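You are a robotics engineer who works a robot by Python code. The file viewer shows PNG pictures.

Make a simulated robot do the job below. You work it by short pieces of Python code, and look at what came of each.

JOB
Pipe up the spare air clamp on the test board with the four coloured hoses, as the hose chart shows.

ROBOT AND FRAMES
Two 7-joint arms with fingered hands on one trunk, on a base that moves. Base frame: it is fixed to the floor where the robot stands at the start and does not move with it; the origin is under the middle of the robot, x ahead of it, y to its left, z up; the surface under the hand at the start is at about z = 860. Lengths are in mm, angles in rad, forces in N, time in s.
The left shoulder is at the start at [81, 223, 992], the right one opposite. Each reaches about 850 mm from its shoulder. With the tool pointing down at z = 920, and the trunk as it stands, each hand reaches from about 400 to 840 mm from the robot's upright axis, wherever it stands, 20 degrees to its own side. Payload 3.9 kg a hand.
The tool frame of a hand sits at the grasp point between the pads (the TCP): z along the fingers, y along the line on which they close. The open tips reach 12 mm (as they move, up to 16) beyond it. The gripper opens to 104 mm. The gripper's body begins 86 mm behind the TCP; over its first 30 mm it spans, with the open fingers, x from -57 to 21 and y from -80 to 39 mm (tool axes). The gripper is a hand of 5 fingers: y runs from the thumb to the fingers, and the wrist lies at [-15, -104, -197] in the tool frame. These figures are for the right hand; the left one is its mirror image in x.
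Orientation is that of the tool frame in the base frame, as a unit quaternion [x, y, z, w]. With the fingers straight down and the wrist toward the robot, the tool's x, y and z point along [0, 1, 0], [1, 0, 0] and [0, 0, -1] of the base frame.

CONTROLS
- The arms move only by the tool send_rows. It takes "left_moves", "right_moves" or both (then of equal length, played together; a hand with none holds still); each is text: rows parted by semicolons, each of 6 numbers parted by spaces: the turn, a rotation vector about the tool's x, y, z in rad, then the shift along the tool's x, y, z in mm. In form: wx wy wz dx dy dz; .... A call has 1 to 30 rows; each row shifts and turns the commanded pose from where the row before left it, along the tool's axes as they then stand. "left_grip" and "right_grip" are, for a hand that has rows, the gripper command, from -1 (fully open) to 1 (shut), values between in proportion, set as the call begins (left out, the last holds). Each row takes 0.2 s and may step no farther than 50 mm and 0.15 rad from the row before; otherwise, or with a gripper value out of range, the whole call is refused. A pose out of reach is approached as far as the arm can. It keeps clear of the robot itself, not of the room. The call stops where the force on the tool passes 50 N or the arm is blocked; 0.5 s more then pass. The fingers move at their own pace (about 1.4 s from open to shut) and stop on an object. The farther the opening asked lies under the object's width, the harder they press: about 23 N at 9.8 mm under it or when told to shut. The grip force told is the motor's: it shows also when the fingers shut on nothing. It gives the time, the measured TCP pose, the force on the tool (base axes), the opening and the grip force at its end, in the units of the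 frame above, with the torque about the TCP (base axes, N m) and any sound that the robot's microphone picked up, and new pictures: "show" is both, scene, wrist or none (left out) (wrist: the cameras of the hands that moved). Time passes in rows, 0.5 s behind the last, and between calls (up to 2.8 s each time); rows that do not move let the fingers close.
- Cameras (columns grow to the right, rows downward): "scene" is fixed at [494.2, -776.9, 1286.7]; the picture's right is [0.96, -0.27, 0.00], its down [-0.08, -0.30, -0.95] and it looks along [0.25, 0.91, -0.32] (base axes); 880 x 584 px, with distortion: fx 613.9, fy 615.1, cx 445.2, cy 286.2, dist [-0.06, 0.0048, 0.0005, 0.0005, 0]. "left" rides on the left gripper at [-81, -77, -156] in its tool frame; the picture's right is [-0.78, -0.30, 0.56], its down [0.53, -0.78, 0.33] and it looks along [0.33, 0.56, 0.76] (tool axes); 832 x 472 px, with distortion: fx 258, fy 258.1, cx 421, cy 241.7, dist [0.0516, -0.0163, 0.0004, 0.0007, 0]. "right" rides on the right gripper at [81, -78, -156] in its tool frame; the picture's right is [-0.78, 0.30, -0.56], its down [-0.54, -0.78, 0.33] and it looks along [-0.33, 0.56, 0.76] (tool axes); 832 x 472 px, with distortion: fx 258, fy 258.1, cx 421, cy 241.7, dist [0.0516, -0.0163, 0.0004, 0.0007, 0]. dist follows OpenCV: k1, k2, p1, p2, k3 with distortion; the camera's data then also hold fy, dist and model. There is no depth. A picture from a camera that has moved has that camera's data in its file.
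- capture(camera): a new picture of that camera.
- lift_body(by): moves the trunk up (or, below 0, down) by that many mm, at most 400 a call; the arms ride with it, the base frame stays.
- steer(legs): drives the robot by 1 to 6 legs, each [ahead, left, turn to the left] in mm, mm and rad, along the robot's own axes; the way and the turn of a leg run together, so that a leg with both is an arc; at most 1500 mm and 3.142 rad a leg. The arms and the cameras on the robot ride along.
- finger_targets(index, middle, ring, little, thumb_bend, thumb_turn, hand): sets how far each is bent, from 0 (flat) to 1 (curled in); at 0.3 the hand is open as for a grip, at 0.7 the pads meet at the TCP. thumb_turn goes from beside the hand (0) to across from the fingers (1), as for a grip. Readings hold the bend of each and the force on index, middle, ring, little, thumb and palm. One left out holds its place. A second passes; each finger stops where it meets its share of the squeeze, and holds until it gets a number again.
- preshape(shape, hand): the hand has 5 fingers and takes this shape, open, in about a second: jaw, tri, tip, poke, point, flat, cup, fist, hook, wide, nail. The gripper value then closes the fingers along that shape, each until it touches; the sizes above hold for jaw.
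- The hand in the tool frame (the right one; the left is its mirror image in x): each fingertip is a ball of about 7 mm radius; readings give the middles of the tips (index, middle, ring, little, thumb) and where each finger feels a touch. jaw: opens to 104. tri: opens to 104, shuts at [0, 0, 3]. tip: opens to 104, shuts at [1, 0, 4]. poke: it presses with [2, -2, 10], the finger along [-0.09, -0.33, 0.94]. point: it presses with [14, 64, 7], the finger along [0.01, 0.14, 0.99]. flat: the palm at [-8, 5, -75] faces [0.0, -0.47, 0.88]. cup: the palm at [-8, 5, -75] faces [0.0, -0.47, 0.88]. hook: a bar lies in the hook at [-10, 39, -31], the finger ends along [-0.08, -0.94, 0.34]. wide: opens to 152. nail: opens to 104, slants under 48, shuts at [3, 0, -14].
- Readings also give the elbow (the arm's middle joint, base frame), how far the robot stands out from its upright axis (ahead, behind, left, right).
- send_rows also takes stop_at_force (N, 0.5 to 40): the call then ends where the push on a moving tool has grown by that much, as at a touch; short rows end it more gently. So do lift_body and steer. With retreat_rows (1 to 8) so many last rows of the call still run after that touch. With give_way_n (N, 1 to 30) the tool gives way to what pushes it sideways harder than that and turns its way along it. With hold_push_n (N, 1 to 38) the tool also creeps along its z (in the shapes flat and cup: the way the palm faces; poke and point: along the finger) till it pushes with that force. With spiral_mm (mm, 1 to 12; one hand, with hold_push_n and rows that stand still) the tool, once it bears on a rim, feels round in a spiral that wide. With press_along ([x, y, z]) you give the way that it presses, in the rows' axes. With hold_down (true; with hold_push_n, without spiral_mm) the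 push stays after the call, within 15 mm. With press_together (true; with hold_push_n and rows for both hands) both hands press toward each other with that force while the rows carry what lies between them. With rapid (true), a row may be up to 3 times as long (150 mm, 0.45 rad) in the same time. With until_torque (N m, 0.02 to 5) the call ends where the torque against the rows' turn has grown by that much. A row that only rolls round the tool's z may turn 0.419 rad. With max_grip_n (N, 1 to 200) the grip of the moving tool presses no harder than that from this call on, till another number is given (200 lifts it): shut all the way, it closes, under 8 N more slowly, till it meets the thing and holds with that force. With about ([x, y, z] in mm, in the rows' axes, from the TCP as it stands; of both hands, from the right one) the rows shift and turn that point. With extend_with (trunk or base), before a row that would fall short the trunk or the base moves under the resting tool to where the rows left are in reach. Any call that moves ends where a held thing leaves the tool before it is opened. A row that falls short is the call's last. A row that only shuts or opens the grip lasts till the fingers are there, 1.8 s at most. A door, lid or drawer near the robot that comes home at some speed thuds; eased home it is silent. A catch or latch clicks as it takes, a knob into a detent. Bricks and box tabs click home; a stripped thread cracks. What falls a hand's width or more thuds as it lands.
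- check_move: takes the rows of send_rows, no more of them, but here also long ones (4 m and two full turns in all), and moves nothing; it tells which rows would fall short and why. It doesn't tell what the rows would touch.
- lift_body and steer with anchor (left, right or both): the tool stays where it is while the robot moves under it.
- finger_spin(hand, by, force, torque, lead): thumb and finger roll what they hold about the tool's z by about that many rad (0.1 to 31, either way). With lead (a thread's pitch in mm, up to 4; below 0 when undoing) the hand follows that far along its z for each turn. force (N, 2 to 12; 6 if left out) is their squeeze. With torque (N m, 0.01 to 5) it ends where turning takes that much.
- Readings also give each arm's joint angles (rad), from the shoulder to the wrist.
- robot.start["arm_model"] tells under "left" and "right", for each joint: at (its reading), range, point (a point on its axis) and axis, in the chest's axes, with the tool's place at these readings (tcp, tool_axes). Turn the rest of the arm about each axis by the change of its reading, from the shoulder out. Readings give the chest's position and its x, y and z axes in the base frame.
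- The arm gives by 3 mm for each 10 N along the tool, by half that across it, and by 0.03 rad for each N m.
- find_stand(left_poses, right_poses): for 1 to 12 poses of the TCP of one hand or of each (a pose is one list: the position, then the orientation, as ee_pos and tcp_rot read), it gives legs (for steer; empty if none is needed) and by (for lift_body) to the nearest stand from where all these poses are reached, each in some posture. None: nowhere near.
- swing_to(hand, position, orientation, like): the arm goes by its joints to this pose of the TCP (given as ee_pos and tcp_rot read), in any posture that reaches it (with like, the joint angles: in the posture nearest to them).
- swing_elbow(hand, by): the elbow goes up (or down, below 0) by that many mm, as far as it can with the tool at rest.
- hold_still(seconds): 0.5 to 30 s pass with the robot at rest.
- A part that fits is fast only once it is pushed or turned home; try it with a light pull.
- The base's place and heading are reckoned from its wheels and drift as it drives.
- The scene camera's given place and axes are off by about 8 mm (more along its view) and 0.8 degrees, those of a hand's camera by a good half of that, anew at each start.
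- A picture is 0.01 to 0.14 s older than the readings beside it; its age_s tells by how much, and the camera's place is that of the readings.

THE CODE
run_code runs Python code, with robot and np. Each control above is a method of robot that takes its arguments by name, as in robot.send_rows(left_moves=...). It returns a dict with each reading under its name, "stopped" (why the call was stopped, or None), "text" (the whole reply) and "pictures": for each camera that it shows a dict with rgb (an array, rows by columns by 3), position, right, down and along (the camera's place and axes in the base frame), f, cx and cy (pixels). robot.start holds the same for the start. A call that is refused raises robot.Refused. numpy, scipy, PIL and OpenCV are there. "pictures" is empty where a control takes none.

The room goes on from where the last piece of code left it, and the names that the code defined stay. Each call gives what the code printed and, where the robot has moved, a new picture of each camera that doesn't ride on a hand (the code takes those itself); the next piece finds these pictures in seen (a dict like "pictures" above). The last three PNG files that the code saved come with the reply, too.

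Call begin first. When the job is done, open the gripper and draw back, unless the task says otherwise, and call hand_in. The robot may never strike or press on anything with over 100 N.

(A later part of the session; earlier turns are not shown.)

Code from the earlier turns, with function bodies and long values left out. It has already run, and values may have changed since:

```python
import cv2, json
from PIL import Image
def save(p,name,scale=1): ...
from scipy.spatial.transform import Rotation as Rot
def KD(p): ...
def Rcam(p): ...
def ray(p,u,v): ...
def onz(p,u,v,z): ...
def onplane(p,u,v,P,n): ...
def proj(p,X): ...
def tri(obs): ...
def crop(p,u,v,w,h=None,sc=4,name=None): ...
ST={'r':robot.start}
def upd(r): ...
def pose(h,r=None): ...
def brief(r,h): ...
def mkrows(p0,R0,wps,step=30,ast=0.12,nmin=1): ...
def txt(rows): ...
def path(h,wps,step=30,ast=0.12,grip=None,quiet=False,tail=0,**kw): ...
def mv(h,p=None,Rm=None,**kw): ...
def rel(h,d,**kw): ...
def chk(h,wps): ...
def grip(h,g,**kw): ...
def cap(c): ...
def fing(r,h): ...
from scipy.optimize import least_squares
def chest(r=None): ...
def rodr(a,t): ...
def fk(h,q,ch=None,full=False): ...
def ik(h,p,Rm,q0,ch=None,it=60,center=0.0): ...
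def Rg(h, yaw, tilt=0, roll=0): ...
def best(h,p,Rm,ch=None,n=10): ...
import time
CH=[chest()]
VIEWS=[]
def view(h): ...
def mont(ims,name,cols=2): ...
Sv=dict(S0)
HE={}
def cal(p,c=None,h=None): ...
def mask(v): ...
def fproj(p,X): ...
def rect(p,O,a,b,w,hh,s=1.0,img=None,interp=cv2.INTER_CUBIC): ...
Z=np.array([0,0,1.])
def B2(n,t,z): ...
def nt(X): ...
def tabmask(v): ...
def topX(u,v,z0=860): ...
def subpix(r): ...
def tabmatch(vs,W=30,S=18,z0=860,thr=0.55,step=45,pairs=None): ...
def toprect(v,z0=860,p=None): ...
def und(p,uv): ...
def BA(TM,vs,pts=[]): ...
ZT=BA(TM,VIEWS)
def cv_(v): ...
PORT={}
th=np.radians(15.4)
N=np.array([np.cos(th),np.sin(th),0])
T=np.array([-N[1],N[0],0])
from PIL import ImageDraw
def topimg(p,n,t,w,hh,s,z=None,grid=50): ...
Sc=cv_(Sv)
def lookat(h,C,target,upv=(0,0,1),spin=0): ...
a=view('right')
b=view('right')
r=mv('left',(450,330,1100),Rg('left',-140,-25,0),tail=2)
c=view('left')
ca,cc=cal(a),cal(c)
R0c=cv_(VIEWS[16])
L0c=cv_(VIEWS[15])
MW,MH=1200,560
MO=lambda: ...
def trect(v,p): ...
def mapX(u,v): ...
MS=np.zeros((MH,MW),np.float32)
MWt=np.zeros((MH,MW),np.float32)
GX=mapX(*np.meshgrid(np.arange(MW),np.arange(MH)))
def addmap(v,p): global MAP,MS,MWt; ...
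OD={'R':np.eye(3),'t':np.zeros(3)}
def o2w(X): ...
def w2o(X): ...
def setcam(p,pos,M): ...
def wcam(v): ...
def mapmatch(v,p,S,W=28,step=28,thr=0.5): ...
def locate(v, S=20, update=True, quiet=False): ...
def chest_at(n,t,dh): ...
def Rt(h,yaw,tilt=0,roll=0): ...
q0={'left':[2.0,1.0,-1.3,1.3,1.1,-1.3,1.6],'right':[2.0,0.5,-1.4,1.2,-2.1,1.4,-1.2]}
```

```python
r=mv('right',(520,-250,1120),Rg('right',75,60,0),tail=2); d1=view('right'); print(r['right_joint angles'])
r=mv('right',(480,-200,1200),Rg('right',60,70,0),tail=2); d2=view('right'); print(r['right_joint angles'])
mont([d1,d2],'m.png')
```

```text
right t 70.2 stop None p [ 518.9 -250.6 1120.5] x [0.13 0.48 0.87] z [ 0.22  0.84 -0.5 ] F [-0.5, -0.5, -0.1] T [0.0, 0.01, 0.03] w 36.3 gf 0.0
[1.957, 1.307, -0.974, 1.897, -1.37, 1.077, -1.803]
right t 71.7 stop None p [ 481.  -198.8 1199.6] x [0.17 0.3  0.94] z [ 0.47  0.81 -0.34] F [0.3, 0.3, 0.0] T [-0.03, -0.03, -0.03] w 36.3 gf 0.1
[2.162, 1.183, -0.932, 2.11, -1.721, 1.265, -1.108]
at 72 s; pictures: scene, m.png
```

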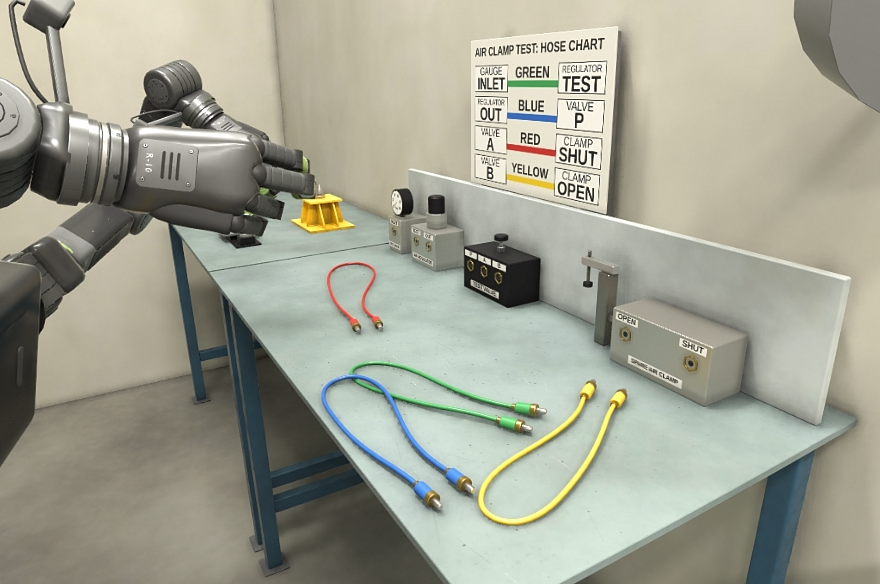

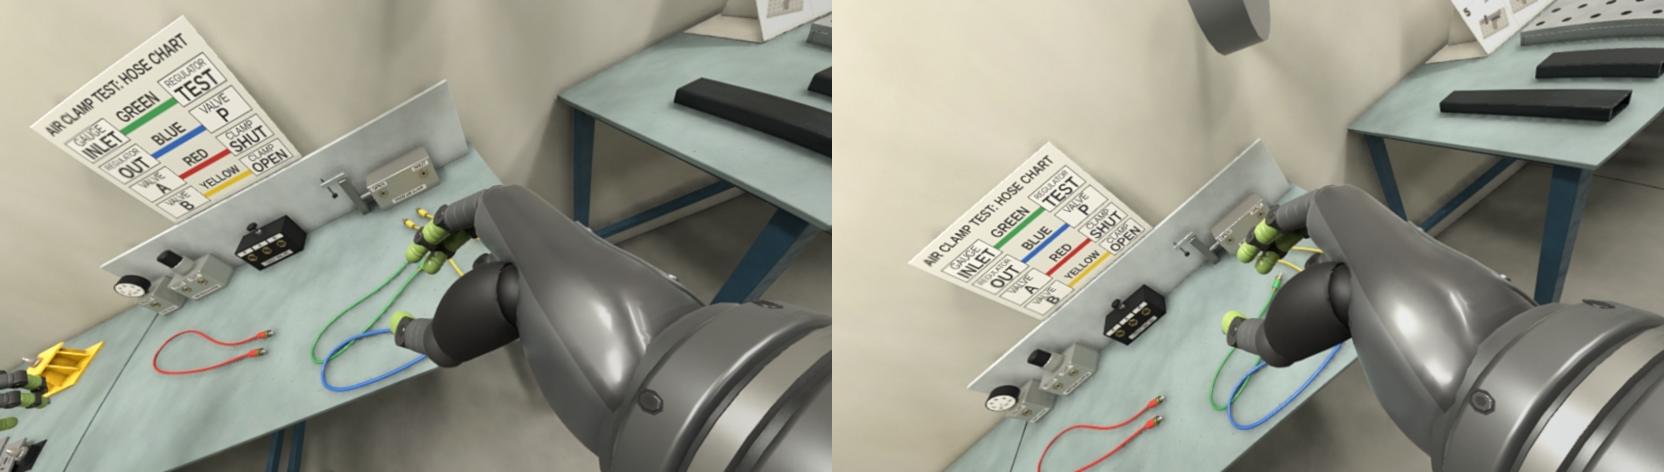

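```python
def odo():
    x,y,a=ST['r']['robot x, y, heading']; return np.array([x,y,0.]),a
def where():
    p,a=odo(); w=o2w(p); return nt(w)[:2],np.degrees(a+np.arctan2(OD['R'][1,0],OD['R'][0,0])-th)
def rb(P):
    p,a=odo(); return p+rodr(Z,a)@np.array(P,float)
def Rrb(h,yaw,tilt=0,roll=0): return Rg(h,yaw+np.degrees(odo()[1]),tilt,roll)
def drive(n,t,dh=None,**kw):
    p,a=odo(); legs=[]
    if dh is not None:
        da=np.radians(dh-where()[1])
        if abs(da)>0.005: legs.append([0,0,float(da)]); a+=da
    d=rodr(Z,-a)@(w2o(B2(n,t,0))-p); legs.append([float(d[0]),float(d[1]),0])
    r=upd(robot.steer(legs=legs,**kw)); print('drive',r['stopped'],'now',where(),'t',r['time']); return r
def W(n,t,z): return w2o(B2(n,t,z))
def RW(h,yaw,tilt=0,roll=0): return OD['R'].T@Rt(h,yaw,tilt,roll)
def wpos(h): return nt(o2w(pose(h)[0]))
mv('right',rb((430,-300,1170)),Rrb('right',70,65))
mv('left',rb((500,150,1060)),Rrb('left',-80,0))
r=drive(170,-220,0); print(r['text'])
v=view('left'); locate(v); v2=view('right'); locate(v2); mont([v,v2],'m.png'); print(where())
```

```text
right t 73.0 stop None p [ 431.5 -298.1 1170.3] x [0.14 0.4  0.91] z [ 0.31  0.85 -0.43] F [-0.7, 0.0, 0.7] T [0.0, 0.04, -0.04] w 36.3 gf 0.1
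left t 76.2 stop None p [ 506.4  153.7 1060.7] x [-0.17  0.98  0.01] z [-0.    0.01 -1.  ] F [-0.8, -0.5, -0.6] T [0.0, -0.03, -0.02] w 36.3 gf 0.1
drive None now (array([ 168.23, -219.97]), np.float64(0.1844520275583935)) t 79.5
time: 79.5
left_ee_pos: [666.7, 112.8, 1060.2]
left_tcp_rot: [0.534, 0.845, 0.0, -0.002]
left_force: [0.5, -0.5, -0.3]
left_wrist_torque: [0.01, 0.02, -0.03]
left_gripper_width: 36.3
left_grip_force: 0.0
left_shape: tri
left_bend: [0.56, 0.56, 0.95, 0.96, 0.57, 1.0]
left_finger forces: [0.0, 0.0, 0.0, 0.1, 0.1, 0.0]
left_fingertips: [[-9.5, 24.9, 4.2], [9.5, 26.1, 3.4], [24.5, -7.8, -54.9], [36.0, -8.5, -61.3], [-0.1, -25.7, 3.1]]
left_joint angles: [2.412, 0.681, -1.436, 1.813, 1.513, -1.778, 1.26]
left_elbow: [397.3, 308.7, 1144.5]
right_ee_pos: [717.4, -343.8, 1169.6]
right_tcp_rot: [0.619, 0.573, 0.395, -0.364]
right_force: [-0.1, 0.4, -0.6]
right_wrist_torque: [0.04, 0.01, 0.04]
right_gripper_width: 36.3
right_grip_force: 0.1
right_shape: tri
right_bend: [0.56, 0.56, 0.95, 0.96, 0.55, 1.0]
right_finger forces: [0.0, 0.0, 0.0, 0.0, 0.1, 0.0]
right_fingertips: [[8.5, 25.1, 3.9], [-9.5, 24.9, 4.1], [-24.8, -8.2, -54.9], [-35.7, -8.2, -62.1], [-0.3, -25.8, 3.2]]
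right_joint angles: [2.025, 1.527, -0.838, 1.986, -1.223, 1.178, -1.728]
right_elbow: [469.3, -673.4, 1012.1]
trunk travel left (down, up): [-126.0, 265.0]
robot x, y, heading: [220.6, -167.4, 0.272]
stands out: [567.0, 439.0, 480.0, 616.0]
chest position: [261.4, -159.7, 1003.4]
chest axes: [[0.9335, 0.2582, -0.249], [-0.2662, 0.9639, 0.0016], [0.2404, 0.0647, 0.9685]]
locate n 179 shift [-3.23  3.64] yaw deg 0.20 noise [-0.02  0.02  0.13  0.05 -0.34  0.01] res px 0.06
locate n 121 shift [1.37 1.98] yaw deg 0.01 noise [ 0.01  0.01  0.09 -0.66 -0.07  0.  ] res px 0.06
(array([ 168.06, -215.64]), np.float64(0.39396119380338973))
at 80 s; pictures: scene, m.png
```

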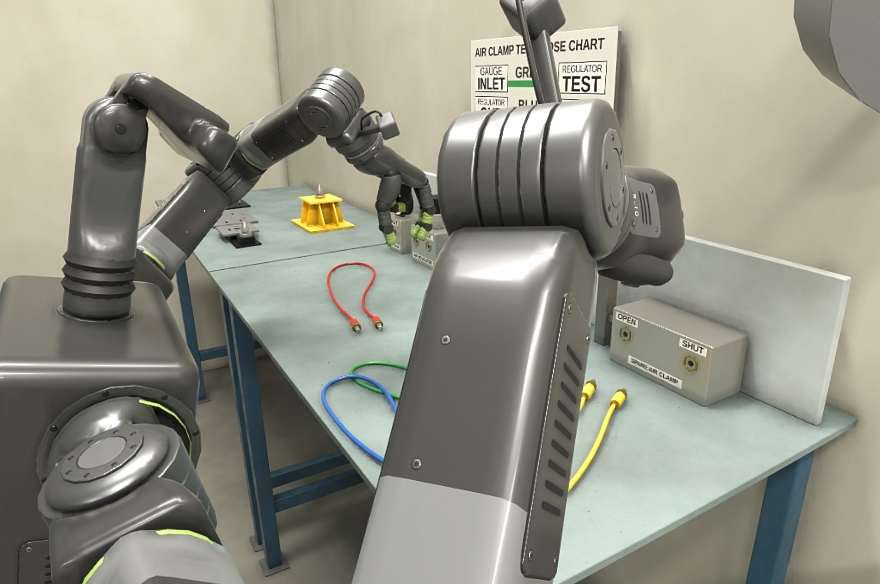

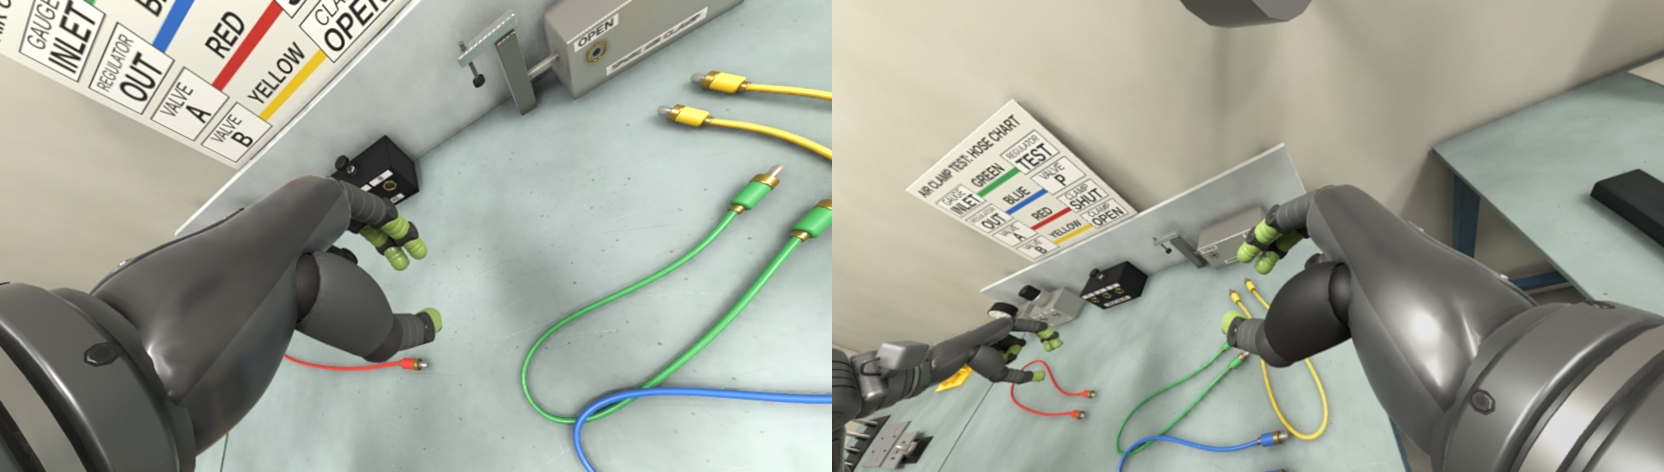

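```python
from scipy.optimize import minimize
# plug coordinate s along axis: 0 = front of collar; nipple ahead
PARTS=[('crimp',-36.5,-30,4.1),('body',-30,-7,7.0),('brass',-7,0,7.2),('tip',0,12,3.4)]
ang=np.linspace(0,2*np.pi,28,endpoint=False)
def ringpts(P,d,s,r):
    a=np.cross(d,[0.03,0.02,1.]);a/=np.linalg.norm(a);b=np.cross(d,a); return P+d*s+r*(np.cos(ang)[:,None]*a+np.sin(ang)[:,None]*b)
def hulls(p,P,d,parts=None):
    out=[]
    for nme,s0,s1,r in parts or PARTS:
        X=np.r_[ringpts(P,d,s0,r),ringpts(P,d,s1,r if nme!='tip' else 2.6)]
        if nme=='tip': X=np.r_[X,ringpts(P,d,s1-2.5,r)]
        uv=np.array(fproj(p,X)).T; out.append((nme,cv2.convexHull(uv.astype(np.float32))[:,0],(s0+s1)/2))
    sc=(p['position']-P)@d
    out.sort(key=lambda o:-abs(o[2]-sc)); return out
HUE={'green':(55,80),'blue':(98,120),'red':(170,190),'yellow':(23,33)}
def classes(rgb,col):
    hsv=cv2.cvtColor(rgb,cv2.COLOR_RGB2HSV).astype(np.float32);H,S,V=hsv[...,0],hsv[...,1],hsv[...,2]
    lo,hi=HUE[col]; Hh=np.where(H<lo-40,H+180,H); sat=np.clip((S-50)/40,0,1)
    body=((Hh>=lo)&(Hh<=hi))*sat*(V>45); brass=((H>=12)&(H<=29))*sat*(V>45)
    fin=(((H>31)&(H<52)&(S>60))|((V<75)&(S<90)))
    if col=='yellow':
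        al=np.maximum(body,brass); y=np.clip((V-185)/30,0,1); body=al*y; brass=al*(1-y)
    return body.astype(np.float32),brass.astype(np.float32),fin
def fitplug(cams,col,mk,x0,prior=None,parts=None):
    ss=4; ro=[]
    for p in cams:
        P,d=mk(np.array(x0,float)); uv=np.concatenate([h_[1] for h_ in hulls(p,P,d)]); u0,v0=np.maximum(uv.min(0)-12,0).astype(int);u1,v1=np.minimum(uv.max(0)+12,p['rgb'].shape[1::-1]).astype(int)
        big=cv2.resize(p['rgb'][v0:v1,u0:u1],None,fx=ss,fy=ss,interpolation=cv2.INTER_CUBIC); b,br,fin=classes(big,col)
        ro.append((p,u0,v0,b,br,~cv2.dilate(fin.astype(np.uint8),np.ones((3,3),np.uint8)).astype(bool)))
    def res(x,sg):
        P,d=mk(x); out=[]
        for p,u0,v0,b,br,w in ro:
            rb_=np.zeros(b.shape,np.uint8);rr=rb_.copy()
            for nme,hl,_ in hulls(p,P,d,[('body',-46,-36.5,3.0)]+(parts or PARTS)):
                q=(((hl-[u0,v0]+0.5)*ss-0.5)*16).astype(np.int32)
                cv2.fillConvexPoly(rb_,q,255 if nme=='body' else 0,cv2.LINE_AA,4);cv2.fillConvexPoly(rr,q,255 if nme in('brass','crimp') else 0,cv2.LINE_AA,4)
            e1=(rb_/np.float32(255)-b)*w;e2=(rr/np.float32(255)-br)*w
            for e,k in(((e1+e2),1),(e1,0.6 if col!='yellow' else 0.3)): out.append(k*cv2.GaussianBlur(e,(0,0),sg)[::3,::3].ravel())
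        if prior: out.append(prior(x))
        return np.concatenate(out)
    x=np.array(x0,float)
    for sg,eps in((10,0.6),(5,0.4),(3,0.3)):
        for it in range(5):
            r0=res(x,sg);J=np.array([(res(x+eps*e,sg)-res(x-eps*e,sg))/(2*eps) for e in np.eye(len(x))]).T
            dx=np.linalg.solve(J.T@J+1e-2*np.eye(len(x)),-J.T@r0);x+=np.clip(dx,-3,3)
            if np.abs(dx).max()<0.03:break
    return x
def overlay(p,P,d,half=45,sc=6,extra=[]):
    u,v=fproj(p,P-d*12); u0,v0=int(u-half),int(v-half); im=Image.fromarray(p['rgb']).crop((u0,v0,u0+2*half,v0+2*half)).resize((2*half*sc,)*2,Image.BICUBIC); dr=ImageDraw.Draw(im)
    f=lambda uv:[tuple(q) for q in (np.array(uv)-[u0,v0]+0.5)*sc-0.5]
    for nme,hl,_ in hulls(p,P,d): dr.polygon(f(hl),outline=(255,0,255))
    for X in extra: dr.polygon(f(np.array(fproj(p,X)).T),outline=(0,255,255))
    return im
def dirw(yaw,pitch=0): 
    a,b=np.radians(yaw),np.radians(pitch); return (N*np.cos(a)+T*np.sin(a))*np.cos(b)+Z*np.sin(b)
def ontable(cams,col,n,t,yaw,name='m.png',freez=False):
    mk=lambda x:(B2(x[0],x[1],ZT+7.1+(x[3] if freez else 0))+dirw(x[2]*3)*15,dirw(x[2]*3,x[4]*3 if freez else 0))
    x=fitplug(cams,col,mk,[n,t,yaw/3]+([0,0] if freez else [])); print(col,'centre n,t',x[:2],'yaw %.1f'%(x[2]*3),x[3:]*[1,3] if freez else '')
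    if name: mont([overlay(p,*mk(x),half=40,sc=5) for p in cams],name,4)
    return x[0],x[1],x[2]*3
h='left'
r=mv(h,W(715,-290,ZT+90),RW(h,-61,0),tail=2,grip=0.35); v=view(h); p=locate(v); print(r['left_joint angles'])
t0=time.time()
g1=ontable([p,cv_(VIEWS[2]),cv_(VIEWS[13]),Sc],'green',716,-311,-61,freez=True);print(time.time()-t0)
g1=ontable([p],'green',716,-311,-61,None)
save(v,'l.png')
```

```text
left t 82.9 stop None p [765.8 -97.  953.2] x [-0.7   0.72 -0.  ] z [ 0. -0. -1.] F [0.4, 0.0, -0.5] T [0.0, 0.0, -0.02] w 34.3 gf 0.1
locate n 56 shift [-2.58 -0.56] yaw deg -0.01 noise [-0.01 -0.    1.04  0.17 -0.1  -0.  ] res px 0.11
[2.295, -0.058, -1.641, 1.342, 1.422, -1.772, 1.819]
green centre n,t [ 715.45 -310.65] yaw -59.5 [2.95 5.56]
2.918710947036743
green centre n,t [ 715.82 -310.06] yaw -57.2
at 83 s; pictures: scene, m.png, l.png
```

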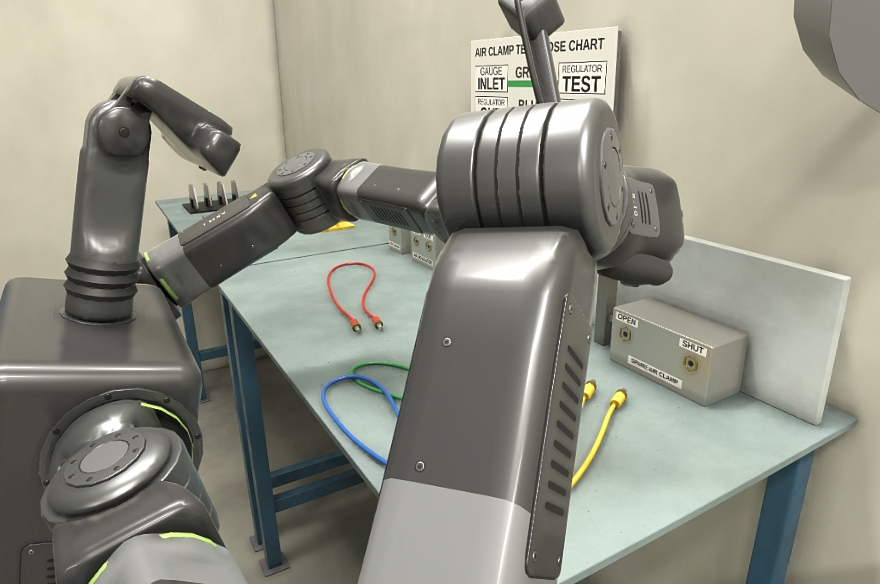

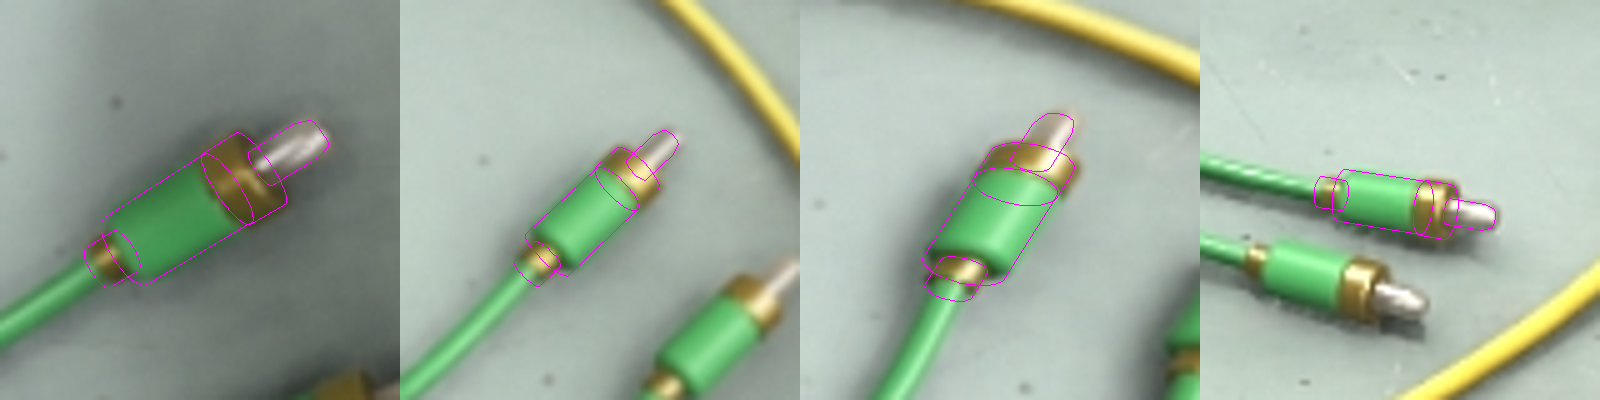

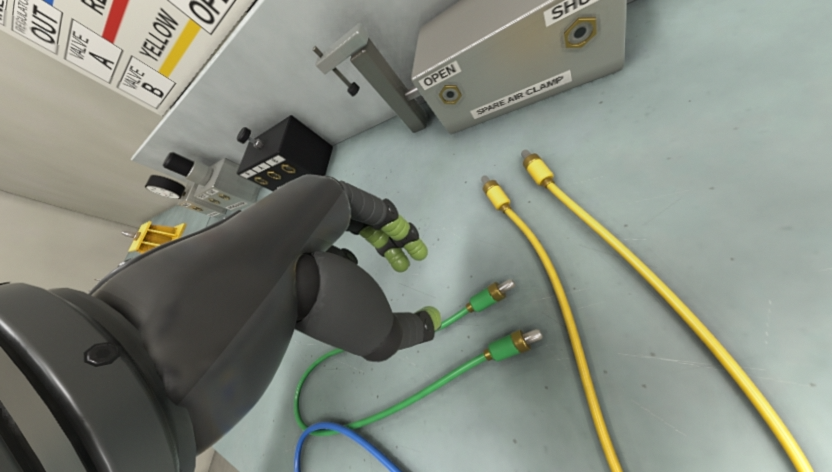

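```python
V=lambda *ii:[cv_(VIEWS[i]) for i in ii]
ontable([p]+V(2,13)+[Sc],'green',676,-330,-62,'m.png',True)
ontable(V(1,2,14)+[Sc],'blue',517.5,-395,-87,'m2.png',True)
ontable(V(8,9,7,13),'red',678.5,77,-100,'m3.png',True)
ontable(V(8,7,13,14),'red',640,86,-100,None,True)
for cams,col,x0 in (([p]+V(2,13)+[Sc],'green',(676,-330,-62)),(V(8,9,7,13),'red',(678.5,77,-100))):
    pass
crop(v,500,320,110,100,9,'m3.png')
```

```text
green centre n,t [ 677.5  -329.59] yaw -61.4 [0.84 0.7 ]
blue centre n,t [ 517.74 -393.41] yaw -85.1 [0.73 1.44]
red centre n,t [678.57  77.33] yaw -101.2 [1.12 1.05]
red centre n,t [639.66  87.03] yaw -99.7 [-0.95 -6.37]
at 83 s; pictures: m.png, m2.png, m3.png
```

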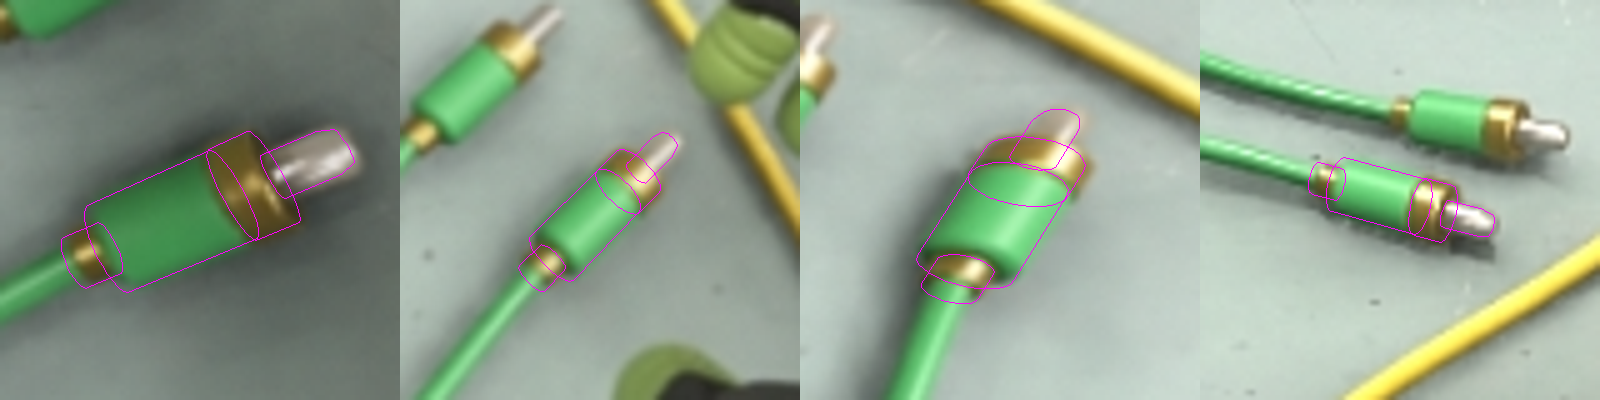

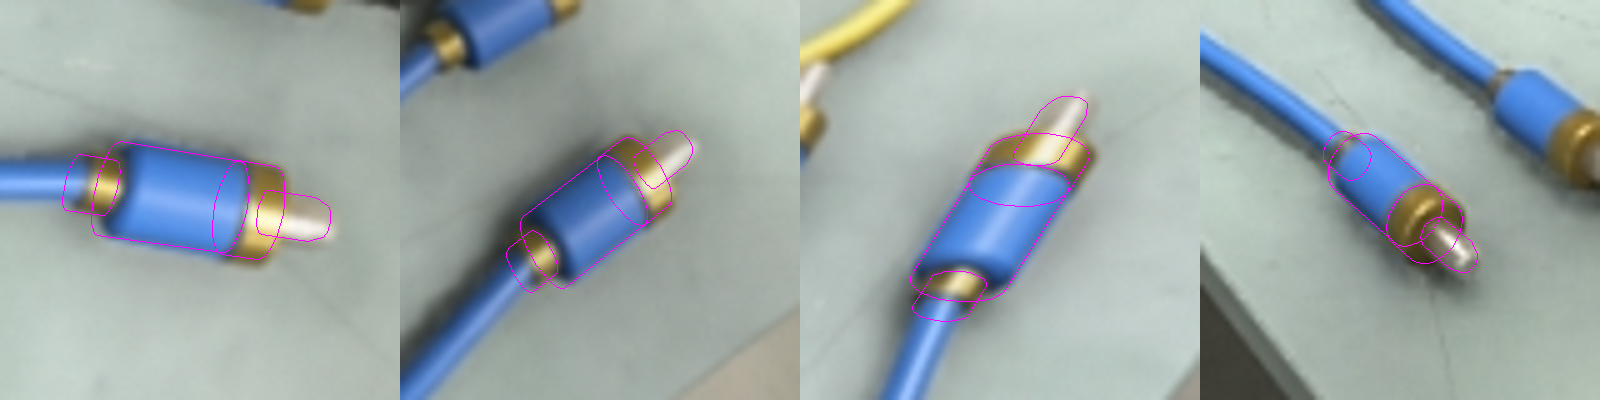

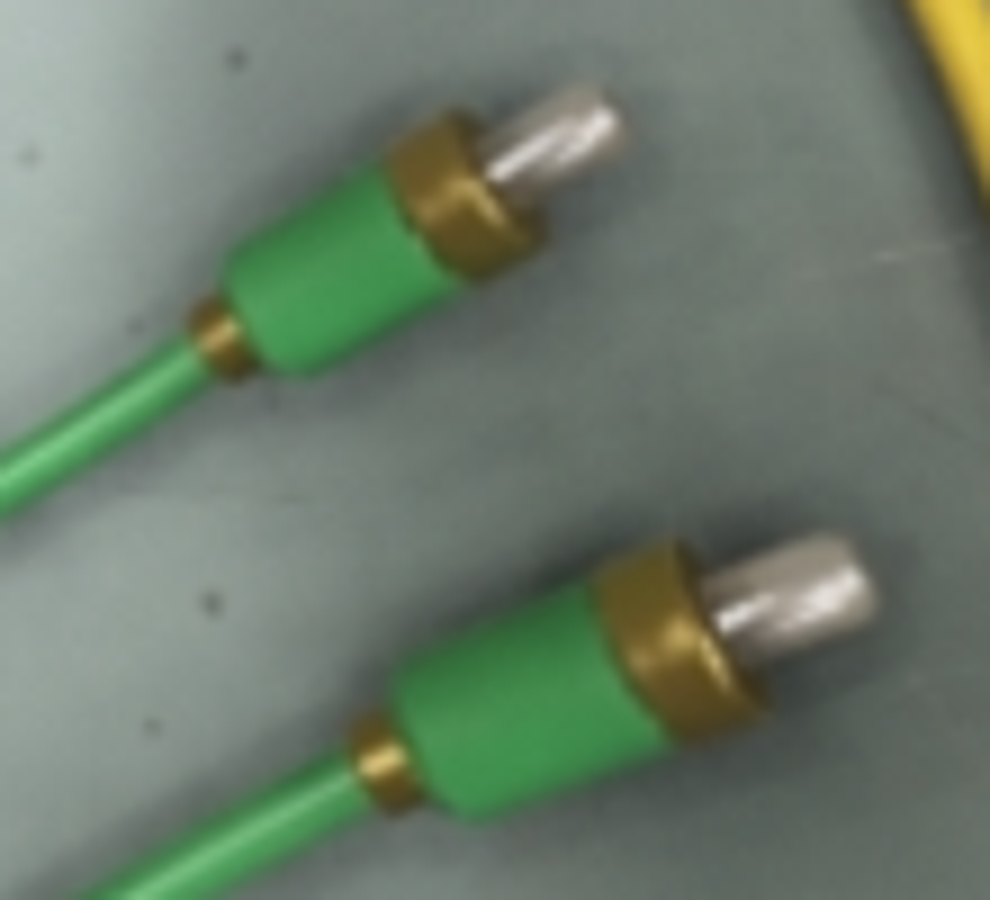

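```python
PARTS=[('crimp',-35.5,-29.5,3.9),('body',-29.5,-7,7.0),('brass',-7,0,7.5),('tip',0,13,3.5)]
def look(h,loc=True,update=True,quiet=False,S=12):
    r=upd(robot.send_rows(**{h+'_moves':'0 0 0 0 0 0'},show='wrist')); v=dict(r['pictures'][h]); v['h']=h; v['tcp'],v['R']=pose(h); v['tips']=np.array(r[h+'_fingertips'])
    if loc: locate(v,S=S,update=update,quiet=quiet)
    else: v['w']=wcam(v)
    return v
mv('right',rb((380,-380,1150)),Rrb('right',70,65))
for h in('right','left'):
    v=look(h); print(h,v['R'].T@(v['position']-v['tcp']),HE[h][0],np.degrees(Rot.from_matrix(HE[h][1].T@v['R'].T@Rcam(v)).as_rotvec()))
def toolcam(v):
    h=v['h']; return cal(setcam(v,HE[h][0],HE[h][1]))
def toolw(v):
    # tool pose in the world from the localised camera
    c=toolcam(v); Rw=Rcam(v['w'])@Rcam(c).T; return v['w']['position']-Rw@c['position'],Rw
def tipsimg(v,half=60,sc=7):
    c=toolcam(v); u,w=fproj(c,np.zeros(3)); u0,v0=int(u-half),int(w-half); im=Image.fromarray(v['rgb']).crop((u0,v0,u0+2*half,v0+2*half)).resize((2*half*sc,)*2,Image.BICUBIC); dr=ImageDraw.Draw(im)
    for t in v['tips'][[0,1,4]]:
        d=t-c['position'];d/=np.linalg.norm(d); dr.polygon([tuple(q) for q in (np.array(fproj(c,ringpts(t,d,0,7))).T-[u0,v0]+0.5)*sc-0.5],outline=(255,0,255))
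    return im
h='left'; n,t,yaw=715.4,-310.7,-59.5
tgt=B2(n,t,ZT)-dirw(yaw)*3
r=mv(h,w2o(tgt+Z*35),RW(h,yaw,3),tail=2,grip=0.47); v=look(h); Pw,Rw=toolw(v); print(nt(Pw),nt(tgt),v['tips'])
tipsimg(v).save('m.png'); save(v,'l.png')
```

```text
right t 84.8 stop None p [ 688.3 -427.8 1150.9] x [0.03 0.42 0.91] z [ 0.07  0.9  -0.42] F [0.2, 0.4, 0.4] T [0.0, -0.03, 0.01] w 36.3 gf 0.1
locate n 55 shift [1.6  1.21] yaw deg -0.11 noise [ 0.01  0.01 -0.42 -0.74  0.29 -0.  ] res px 0.09
right [  81.34  -77.32 -157.17] [  81.24  -77.69 -155.36] [-0.11 -0.04  0.01]
locate n 59 shift [-1.64 -1.83] yaw deg 0.02 noise [-0.01 -0.01  1.56  0.13 -0.27  0.  ] res px 0.14
left [ -80.69  -75.98 -153.71] [ -81.    -76.9  -155.28] [-0.06 -0.12  0.03]
left t 87.1 stop None p [ 771.8 -110.2  898. ] x [-0.72  0.7  -0.05] z [ 0.04 -0.03 -1.  ] F [0.2, -0.5, -0.5] T [0.01, 0.0, 0.03] w 26.9 gf 0.1
locate n 55 shift [0.01 0.94] yaw deg -0.00 noise [ 0.    0.    0.85  0.62 -0.17 -0.  ] res px 0.14
[ 713.74 -306.85  897.69] [ 713.88 -308.12  862.82] [[ -8.8  20.1   4. ]
 [  8.1  21.7   2.1]
 [ 24.5  -7.8 -54.9]
 [ 36.8  -7.7 -61.8]
 [ -1.  -20.7   3.3]]
at 87 s; pictures: scene, m.png, l.png
```

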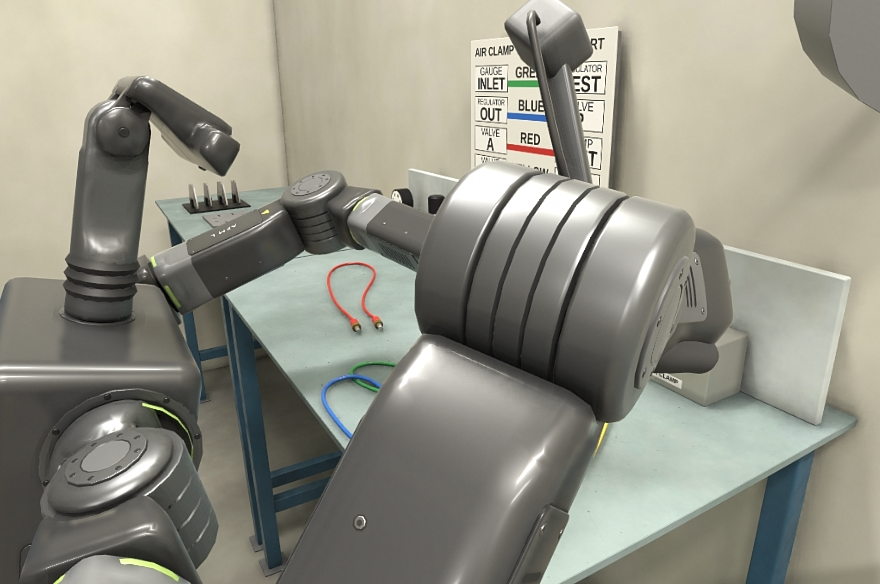

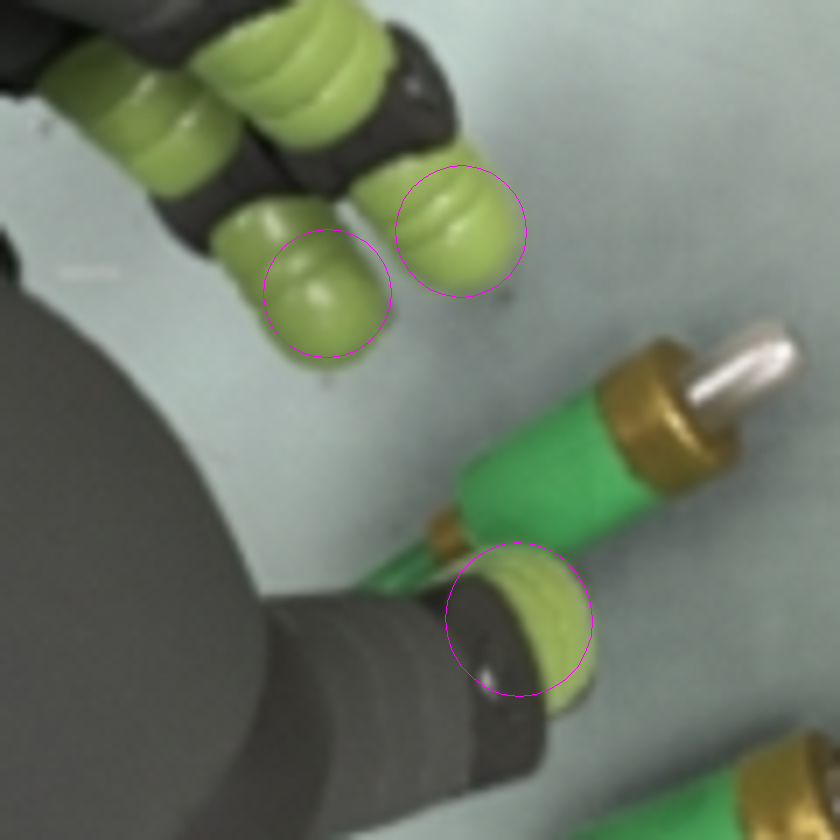

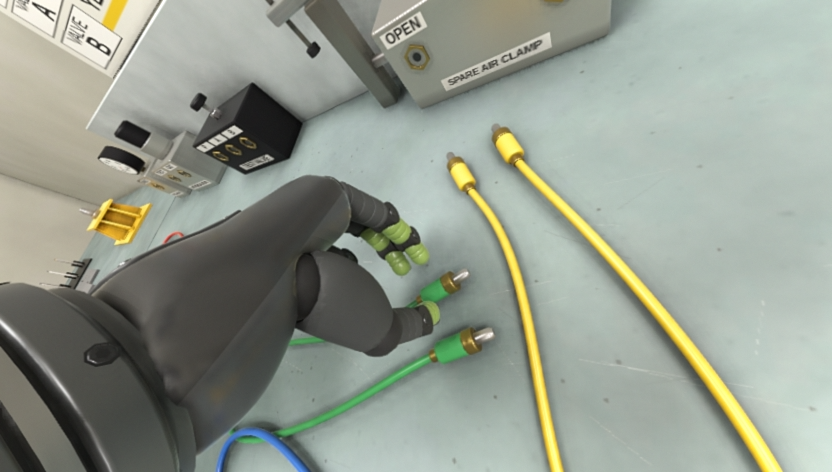

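```python
def delta(h,dw,dR=None,step=10,ast=0.08,**kw):
    # shift by a world vector (and optional world rotation), from the commanded pose
    p,Rm=pose(h); R1=Rm if dR is None else OD['R'].T@dR@OD['R']@Rm
    return path(h,[(p+OD['R'].T@np.array(dw,float),R1)],step=step,ast=ast,**kw)
d=tgt+Z*18-Pw
delta(h,d,tail=1); v=look(h); Pw,Rw=toolw(v); print(nt(Pw),nt(tgt))
r=delta(h,-Z*9,step=1.0,stop_at_force=2.5); print(r['text'][:1200]); v=look(h); Pw,Rw=toolw(v); print(nt(Pw),ZT,v['tips'])
tipsimg(v).save('m.png')
```

```text
left t 88.3 stop None p [ 772.5 -112.7  880. ] x [-0.72  0.69 -0.05] z [ 0.04 -0.04 -1.  ] F [-0.5, -0.1, 0.2] T [0.0, 0.01, 0.0] w 26.9 gf 0.0
locate n 63 shift [ 0.89 -0.43] yaw deg 0.10 noise [ 0.   -0.    1.08  0.08 -0.4   0.  ] res px 0.12
[ 713.56 -308.8   882.03] [ 713.88 -308.12  862.82]
left t 90.7 stop None p [ 774.2 -110.7  870.6] x [-0.72  0.69 -0.05] z [ 0.04 -0.03 -1.  ] F [0.7, -0.8, 0.3] T [0.02, 0.01, 0.03] w 26.9 gf 0.0
time: 90.7
left_ee_pos: [774.2, -110.7, 870.6]
left_tcp_rot: [0.375, 0.927, -0.009, 0.023]
left_force: [0.7, -0.8, 0.3]
left_wrist_torque: [0.02, 0.01, 0.03]
left_gripper_width: 26.9
left_grip_force: 0.0
left_shape: tri
left_bend: [0.6, 0.6, 0.95, 0.96, 0.6, 1.0]
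left_finger forces: [0.0, 0.0, 0.0, 0.0, 0.1, 0.0]
left_fingertips: [[-8.8, 20.1, 4.0], [8.1, 21.7, 2.1], [24.5, -7.8, -54.9], [36.8, -7.7, -61.8], [-1.0, -20.7, 3.3]]
left_joint angles: [2.103, -0.079, -1.677, 1.4, 1.264, -1.714, 1.979]
left_elbow: [548.8, 105.5, 1085.4]
right_ee_pos: [688.7, -429.5, 1150.0]
right_tcp_rot: [0.618, 0.574, 0.395, -0.364]
right_force: [0.4, -0.1, 0.1]
right_wrist_torque: [-0.03, -0.02, 0.0]
right_gripper_width: 36.3
right_grip_force: 0.0
right_shape: tri
right_bend: [0.56, 0.56, 0.95, 0.96, 0.55, 1.0]
right_finger forces: [0.0, 0.1, 0.1, 0.0, 0.1, 0.0]
right_fingertips: [[8.5, 25.1, 3.9], [-9.5, 24.9, 4.1], [-24.8, -8.2, -54.9], [-35.7, -8.2, -62.1], [-0.3, -25.8, 3.2]]
right_joint angles: [2.068, 1.787, -0.935, 1.932, -0.979, 1.199, -2.032]
right_elbow: [387.2, -690.3, 993.8]
left joints allow a turn about the tool's z of: [3.142, -0.698]
trunk travel left (down, up): [-126.0, 265.0]
robot 
locate n 63 shift [-1.48 -0.11] yaw deg -0.01 noise [-0.01 -0.    1.22  0.01 -0.27 -0.  ] res px 0.10
[ 714.87 -307.48  872.54] 862.8204877152024 [[ -8.8  20.1   4. ]
 [  8.1  21.7   2.1]
 [ 24.5  -7.8 -54.9]
 [ 36.8  -7.7 -61.8]
 [ -1.  -20.7   3.3]]
at 91 s; pictures: scene, m.png
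```

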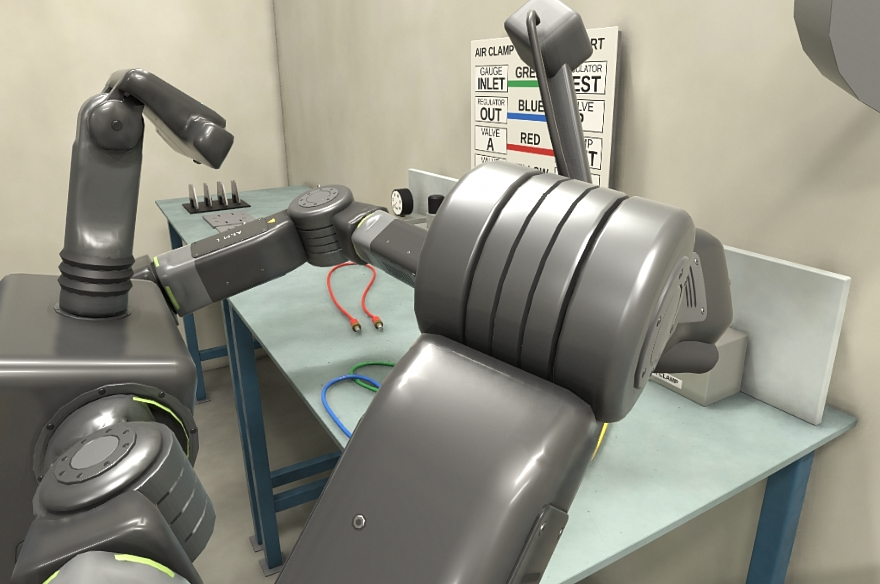

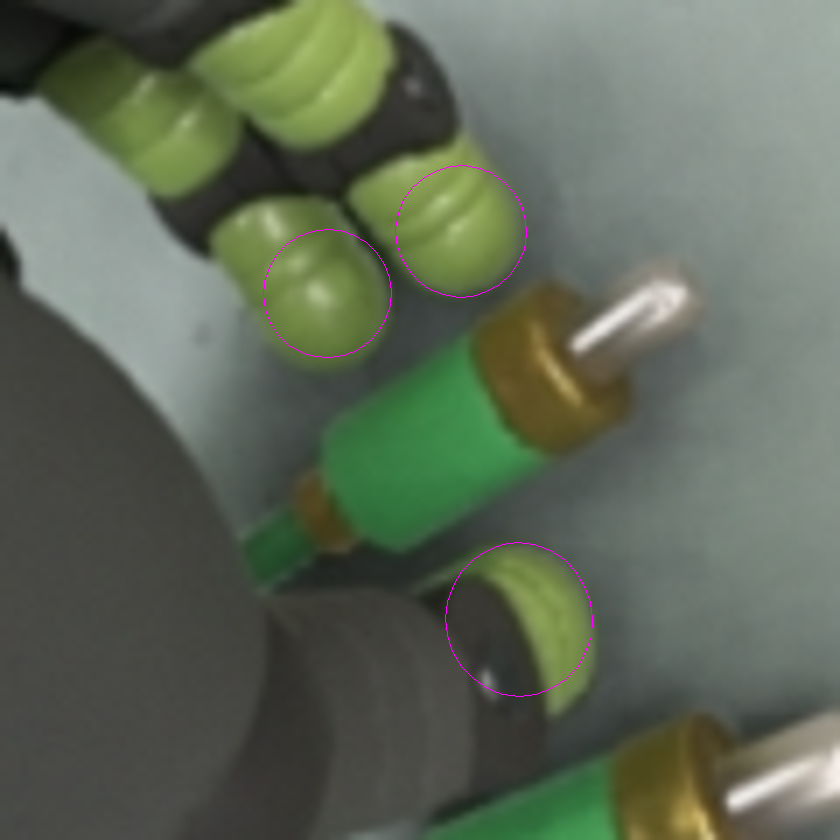

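```python
r=delta(h,-Z*5,step=0.5,stop_at_force=2.0); fing(r,h); v=look(h); Pw,Rw=toolw(v); print(nt(Pw),pose(h)[0],ST['r']['left_mean force'],v['tips'][[0,1,4]])
```

```text
left t 92.3 stop stopped in row 4 (left hand): the force on the tool changed by as much as was asked; the commanded pose now lies on the row's line, as far along as the tool got p [ 774.1 -112.4  871.7] x [-0.72  0.69 -0.05] z [ 0.04 -0.04 -1.  ] F [1.1, 0.3, 1.2] T [-0.01, -0.02, 0.04] w 27.4 gf 0.1
  tips [[-8.8, 20.1, 4.0], [8.1, 21.7, 2.1], [24.5, -7.8, -54.9], [36.8, -7.7, -61.8], [-1.0, -20.7, 3.3]] bend [0.6, 0.6, 0.95, 0.96, 0.6, 1.0] ff [0.0, 0.1, 0.1, 0.0, 1.0, 0.0] w 27.4
locate n 64 shift [0.45 0.42] yaw deg 0.00 noise [ 0.    0.   -0.04 -0.17 -0.24  0.  ] res px 0.13
[ 714.61 -308.18  872.67] [ 774.1 -112.5  871.7] [0.38, 0.11, 0.81] [[ -8.8  20.1   4. ]
 [  8.1  21.7   2.1]
 [  0.  -21.4   2.8]]
at 93 s; pictures: scene
```

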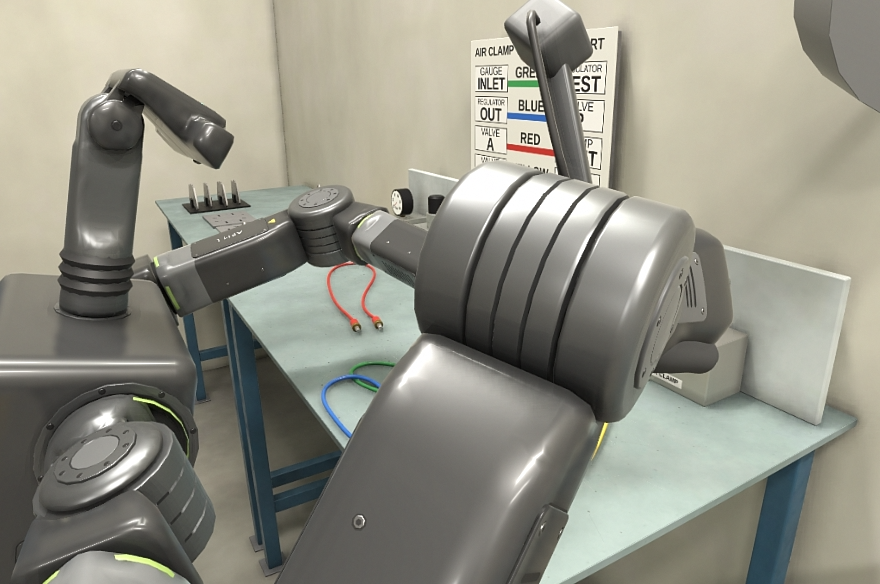

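```python
def touches(r,h):
    for k in r:
        if k.startswith(h) and 'touch' in k: print('  ',k,r[k])
delta(h,Z*2.5,tail=1)
r=grip(h,1.0,max_grip_n=18); brief(r,h); fing(r,h); touches(r,h); v1=look(h,quiet=True)
r=delta(h,Z*45,step=8,tail=2); fing(r,h); touches(r,h); v2=look(h)
mont([tipsimg(v1,50,7),tipsimg(v2,50,7)],'m.png'); save(v2,'l.png')
```

```text
left t 93.4 stop None p [ 773.6 -112.3  873.9] x [-0.72  0.7  -0.05] z [ 0.04 -0.03 -1.  ] F [0.0, -0.5, -0.5] T [-0.01, 0.0, -0.01] w 29.0 gf 0.1
left t 94.9 stop None p [ 774.1 -111.9  874.1] x [-0.72  0.7  -0.05] z [ 0.04 -0.03 -1.  ] F [-0.8, 0.8, 1.7] T [-0.03, 0.0, -0.03] w 9.2 gf 17.8
  tips [[-9.4, 9.4, 3.7], [8.1, 10.9, 3.8], [24.7, -7.5, -59.0], [36.8, -6.7, -66.9], [-0.9, -12.9, 2.5]] bend [0.67, 0.67, 0.98, 1.0, 0.65, 1.0] ff [7.7, 7.1, 0.1, 0.0, 14.8, 0.0] w 9.2
   left_touch [[-10.1, 5.7, 5.0], [8.1, 6.5, 4.9], None, None, [-1.3, -7.9, 3.7]]
left t 97.1 stop None p [ 773.8 -112.4  920.4] x [-0.72  0.7  -0.05] z [ 0.04 -0.03 -1.  ] F [-0.6, 0.5, 0.1] T [0.0, -0.02, 0.0] w 8.5 gf 18.3
  tips [[-9.4, 9.4, 3.7], [9.3, 9.8, 2.6], [24.9, -3.7, -65.5], [37.1, -6.5, -69.9], [-0.9, -12.9, 2.5]] bend [0.68, 0.68, 1.0, 1.0, 0.65, 1.0] ff [8.8, 6.7, 0.0, 0.0, 14.5, 0.0] w 8.5
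   left_touch [[-9.7, 4.6, 5.1], [8.9, 6.5, 5.6], None, None, [-0.6, -7.9, 4.4]]
locate n 53 shift [-1.46  0.62] yaw deg 0.03 noise [-0.01  0.    0.58  0.62 -0.04  0.  ] res px 0.13
at 98 s; pictures: scene, m.png, l.png
```

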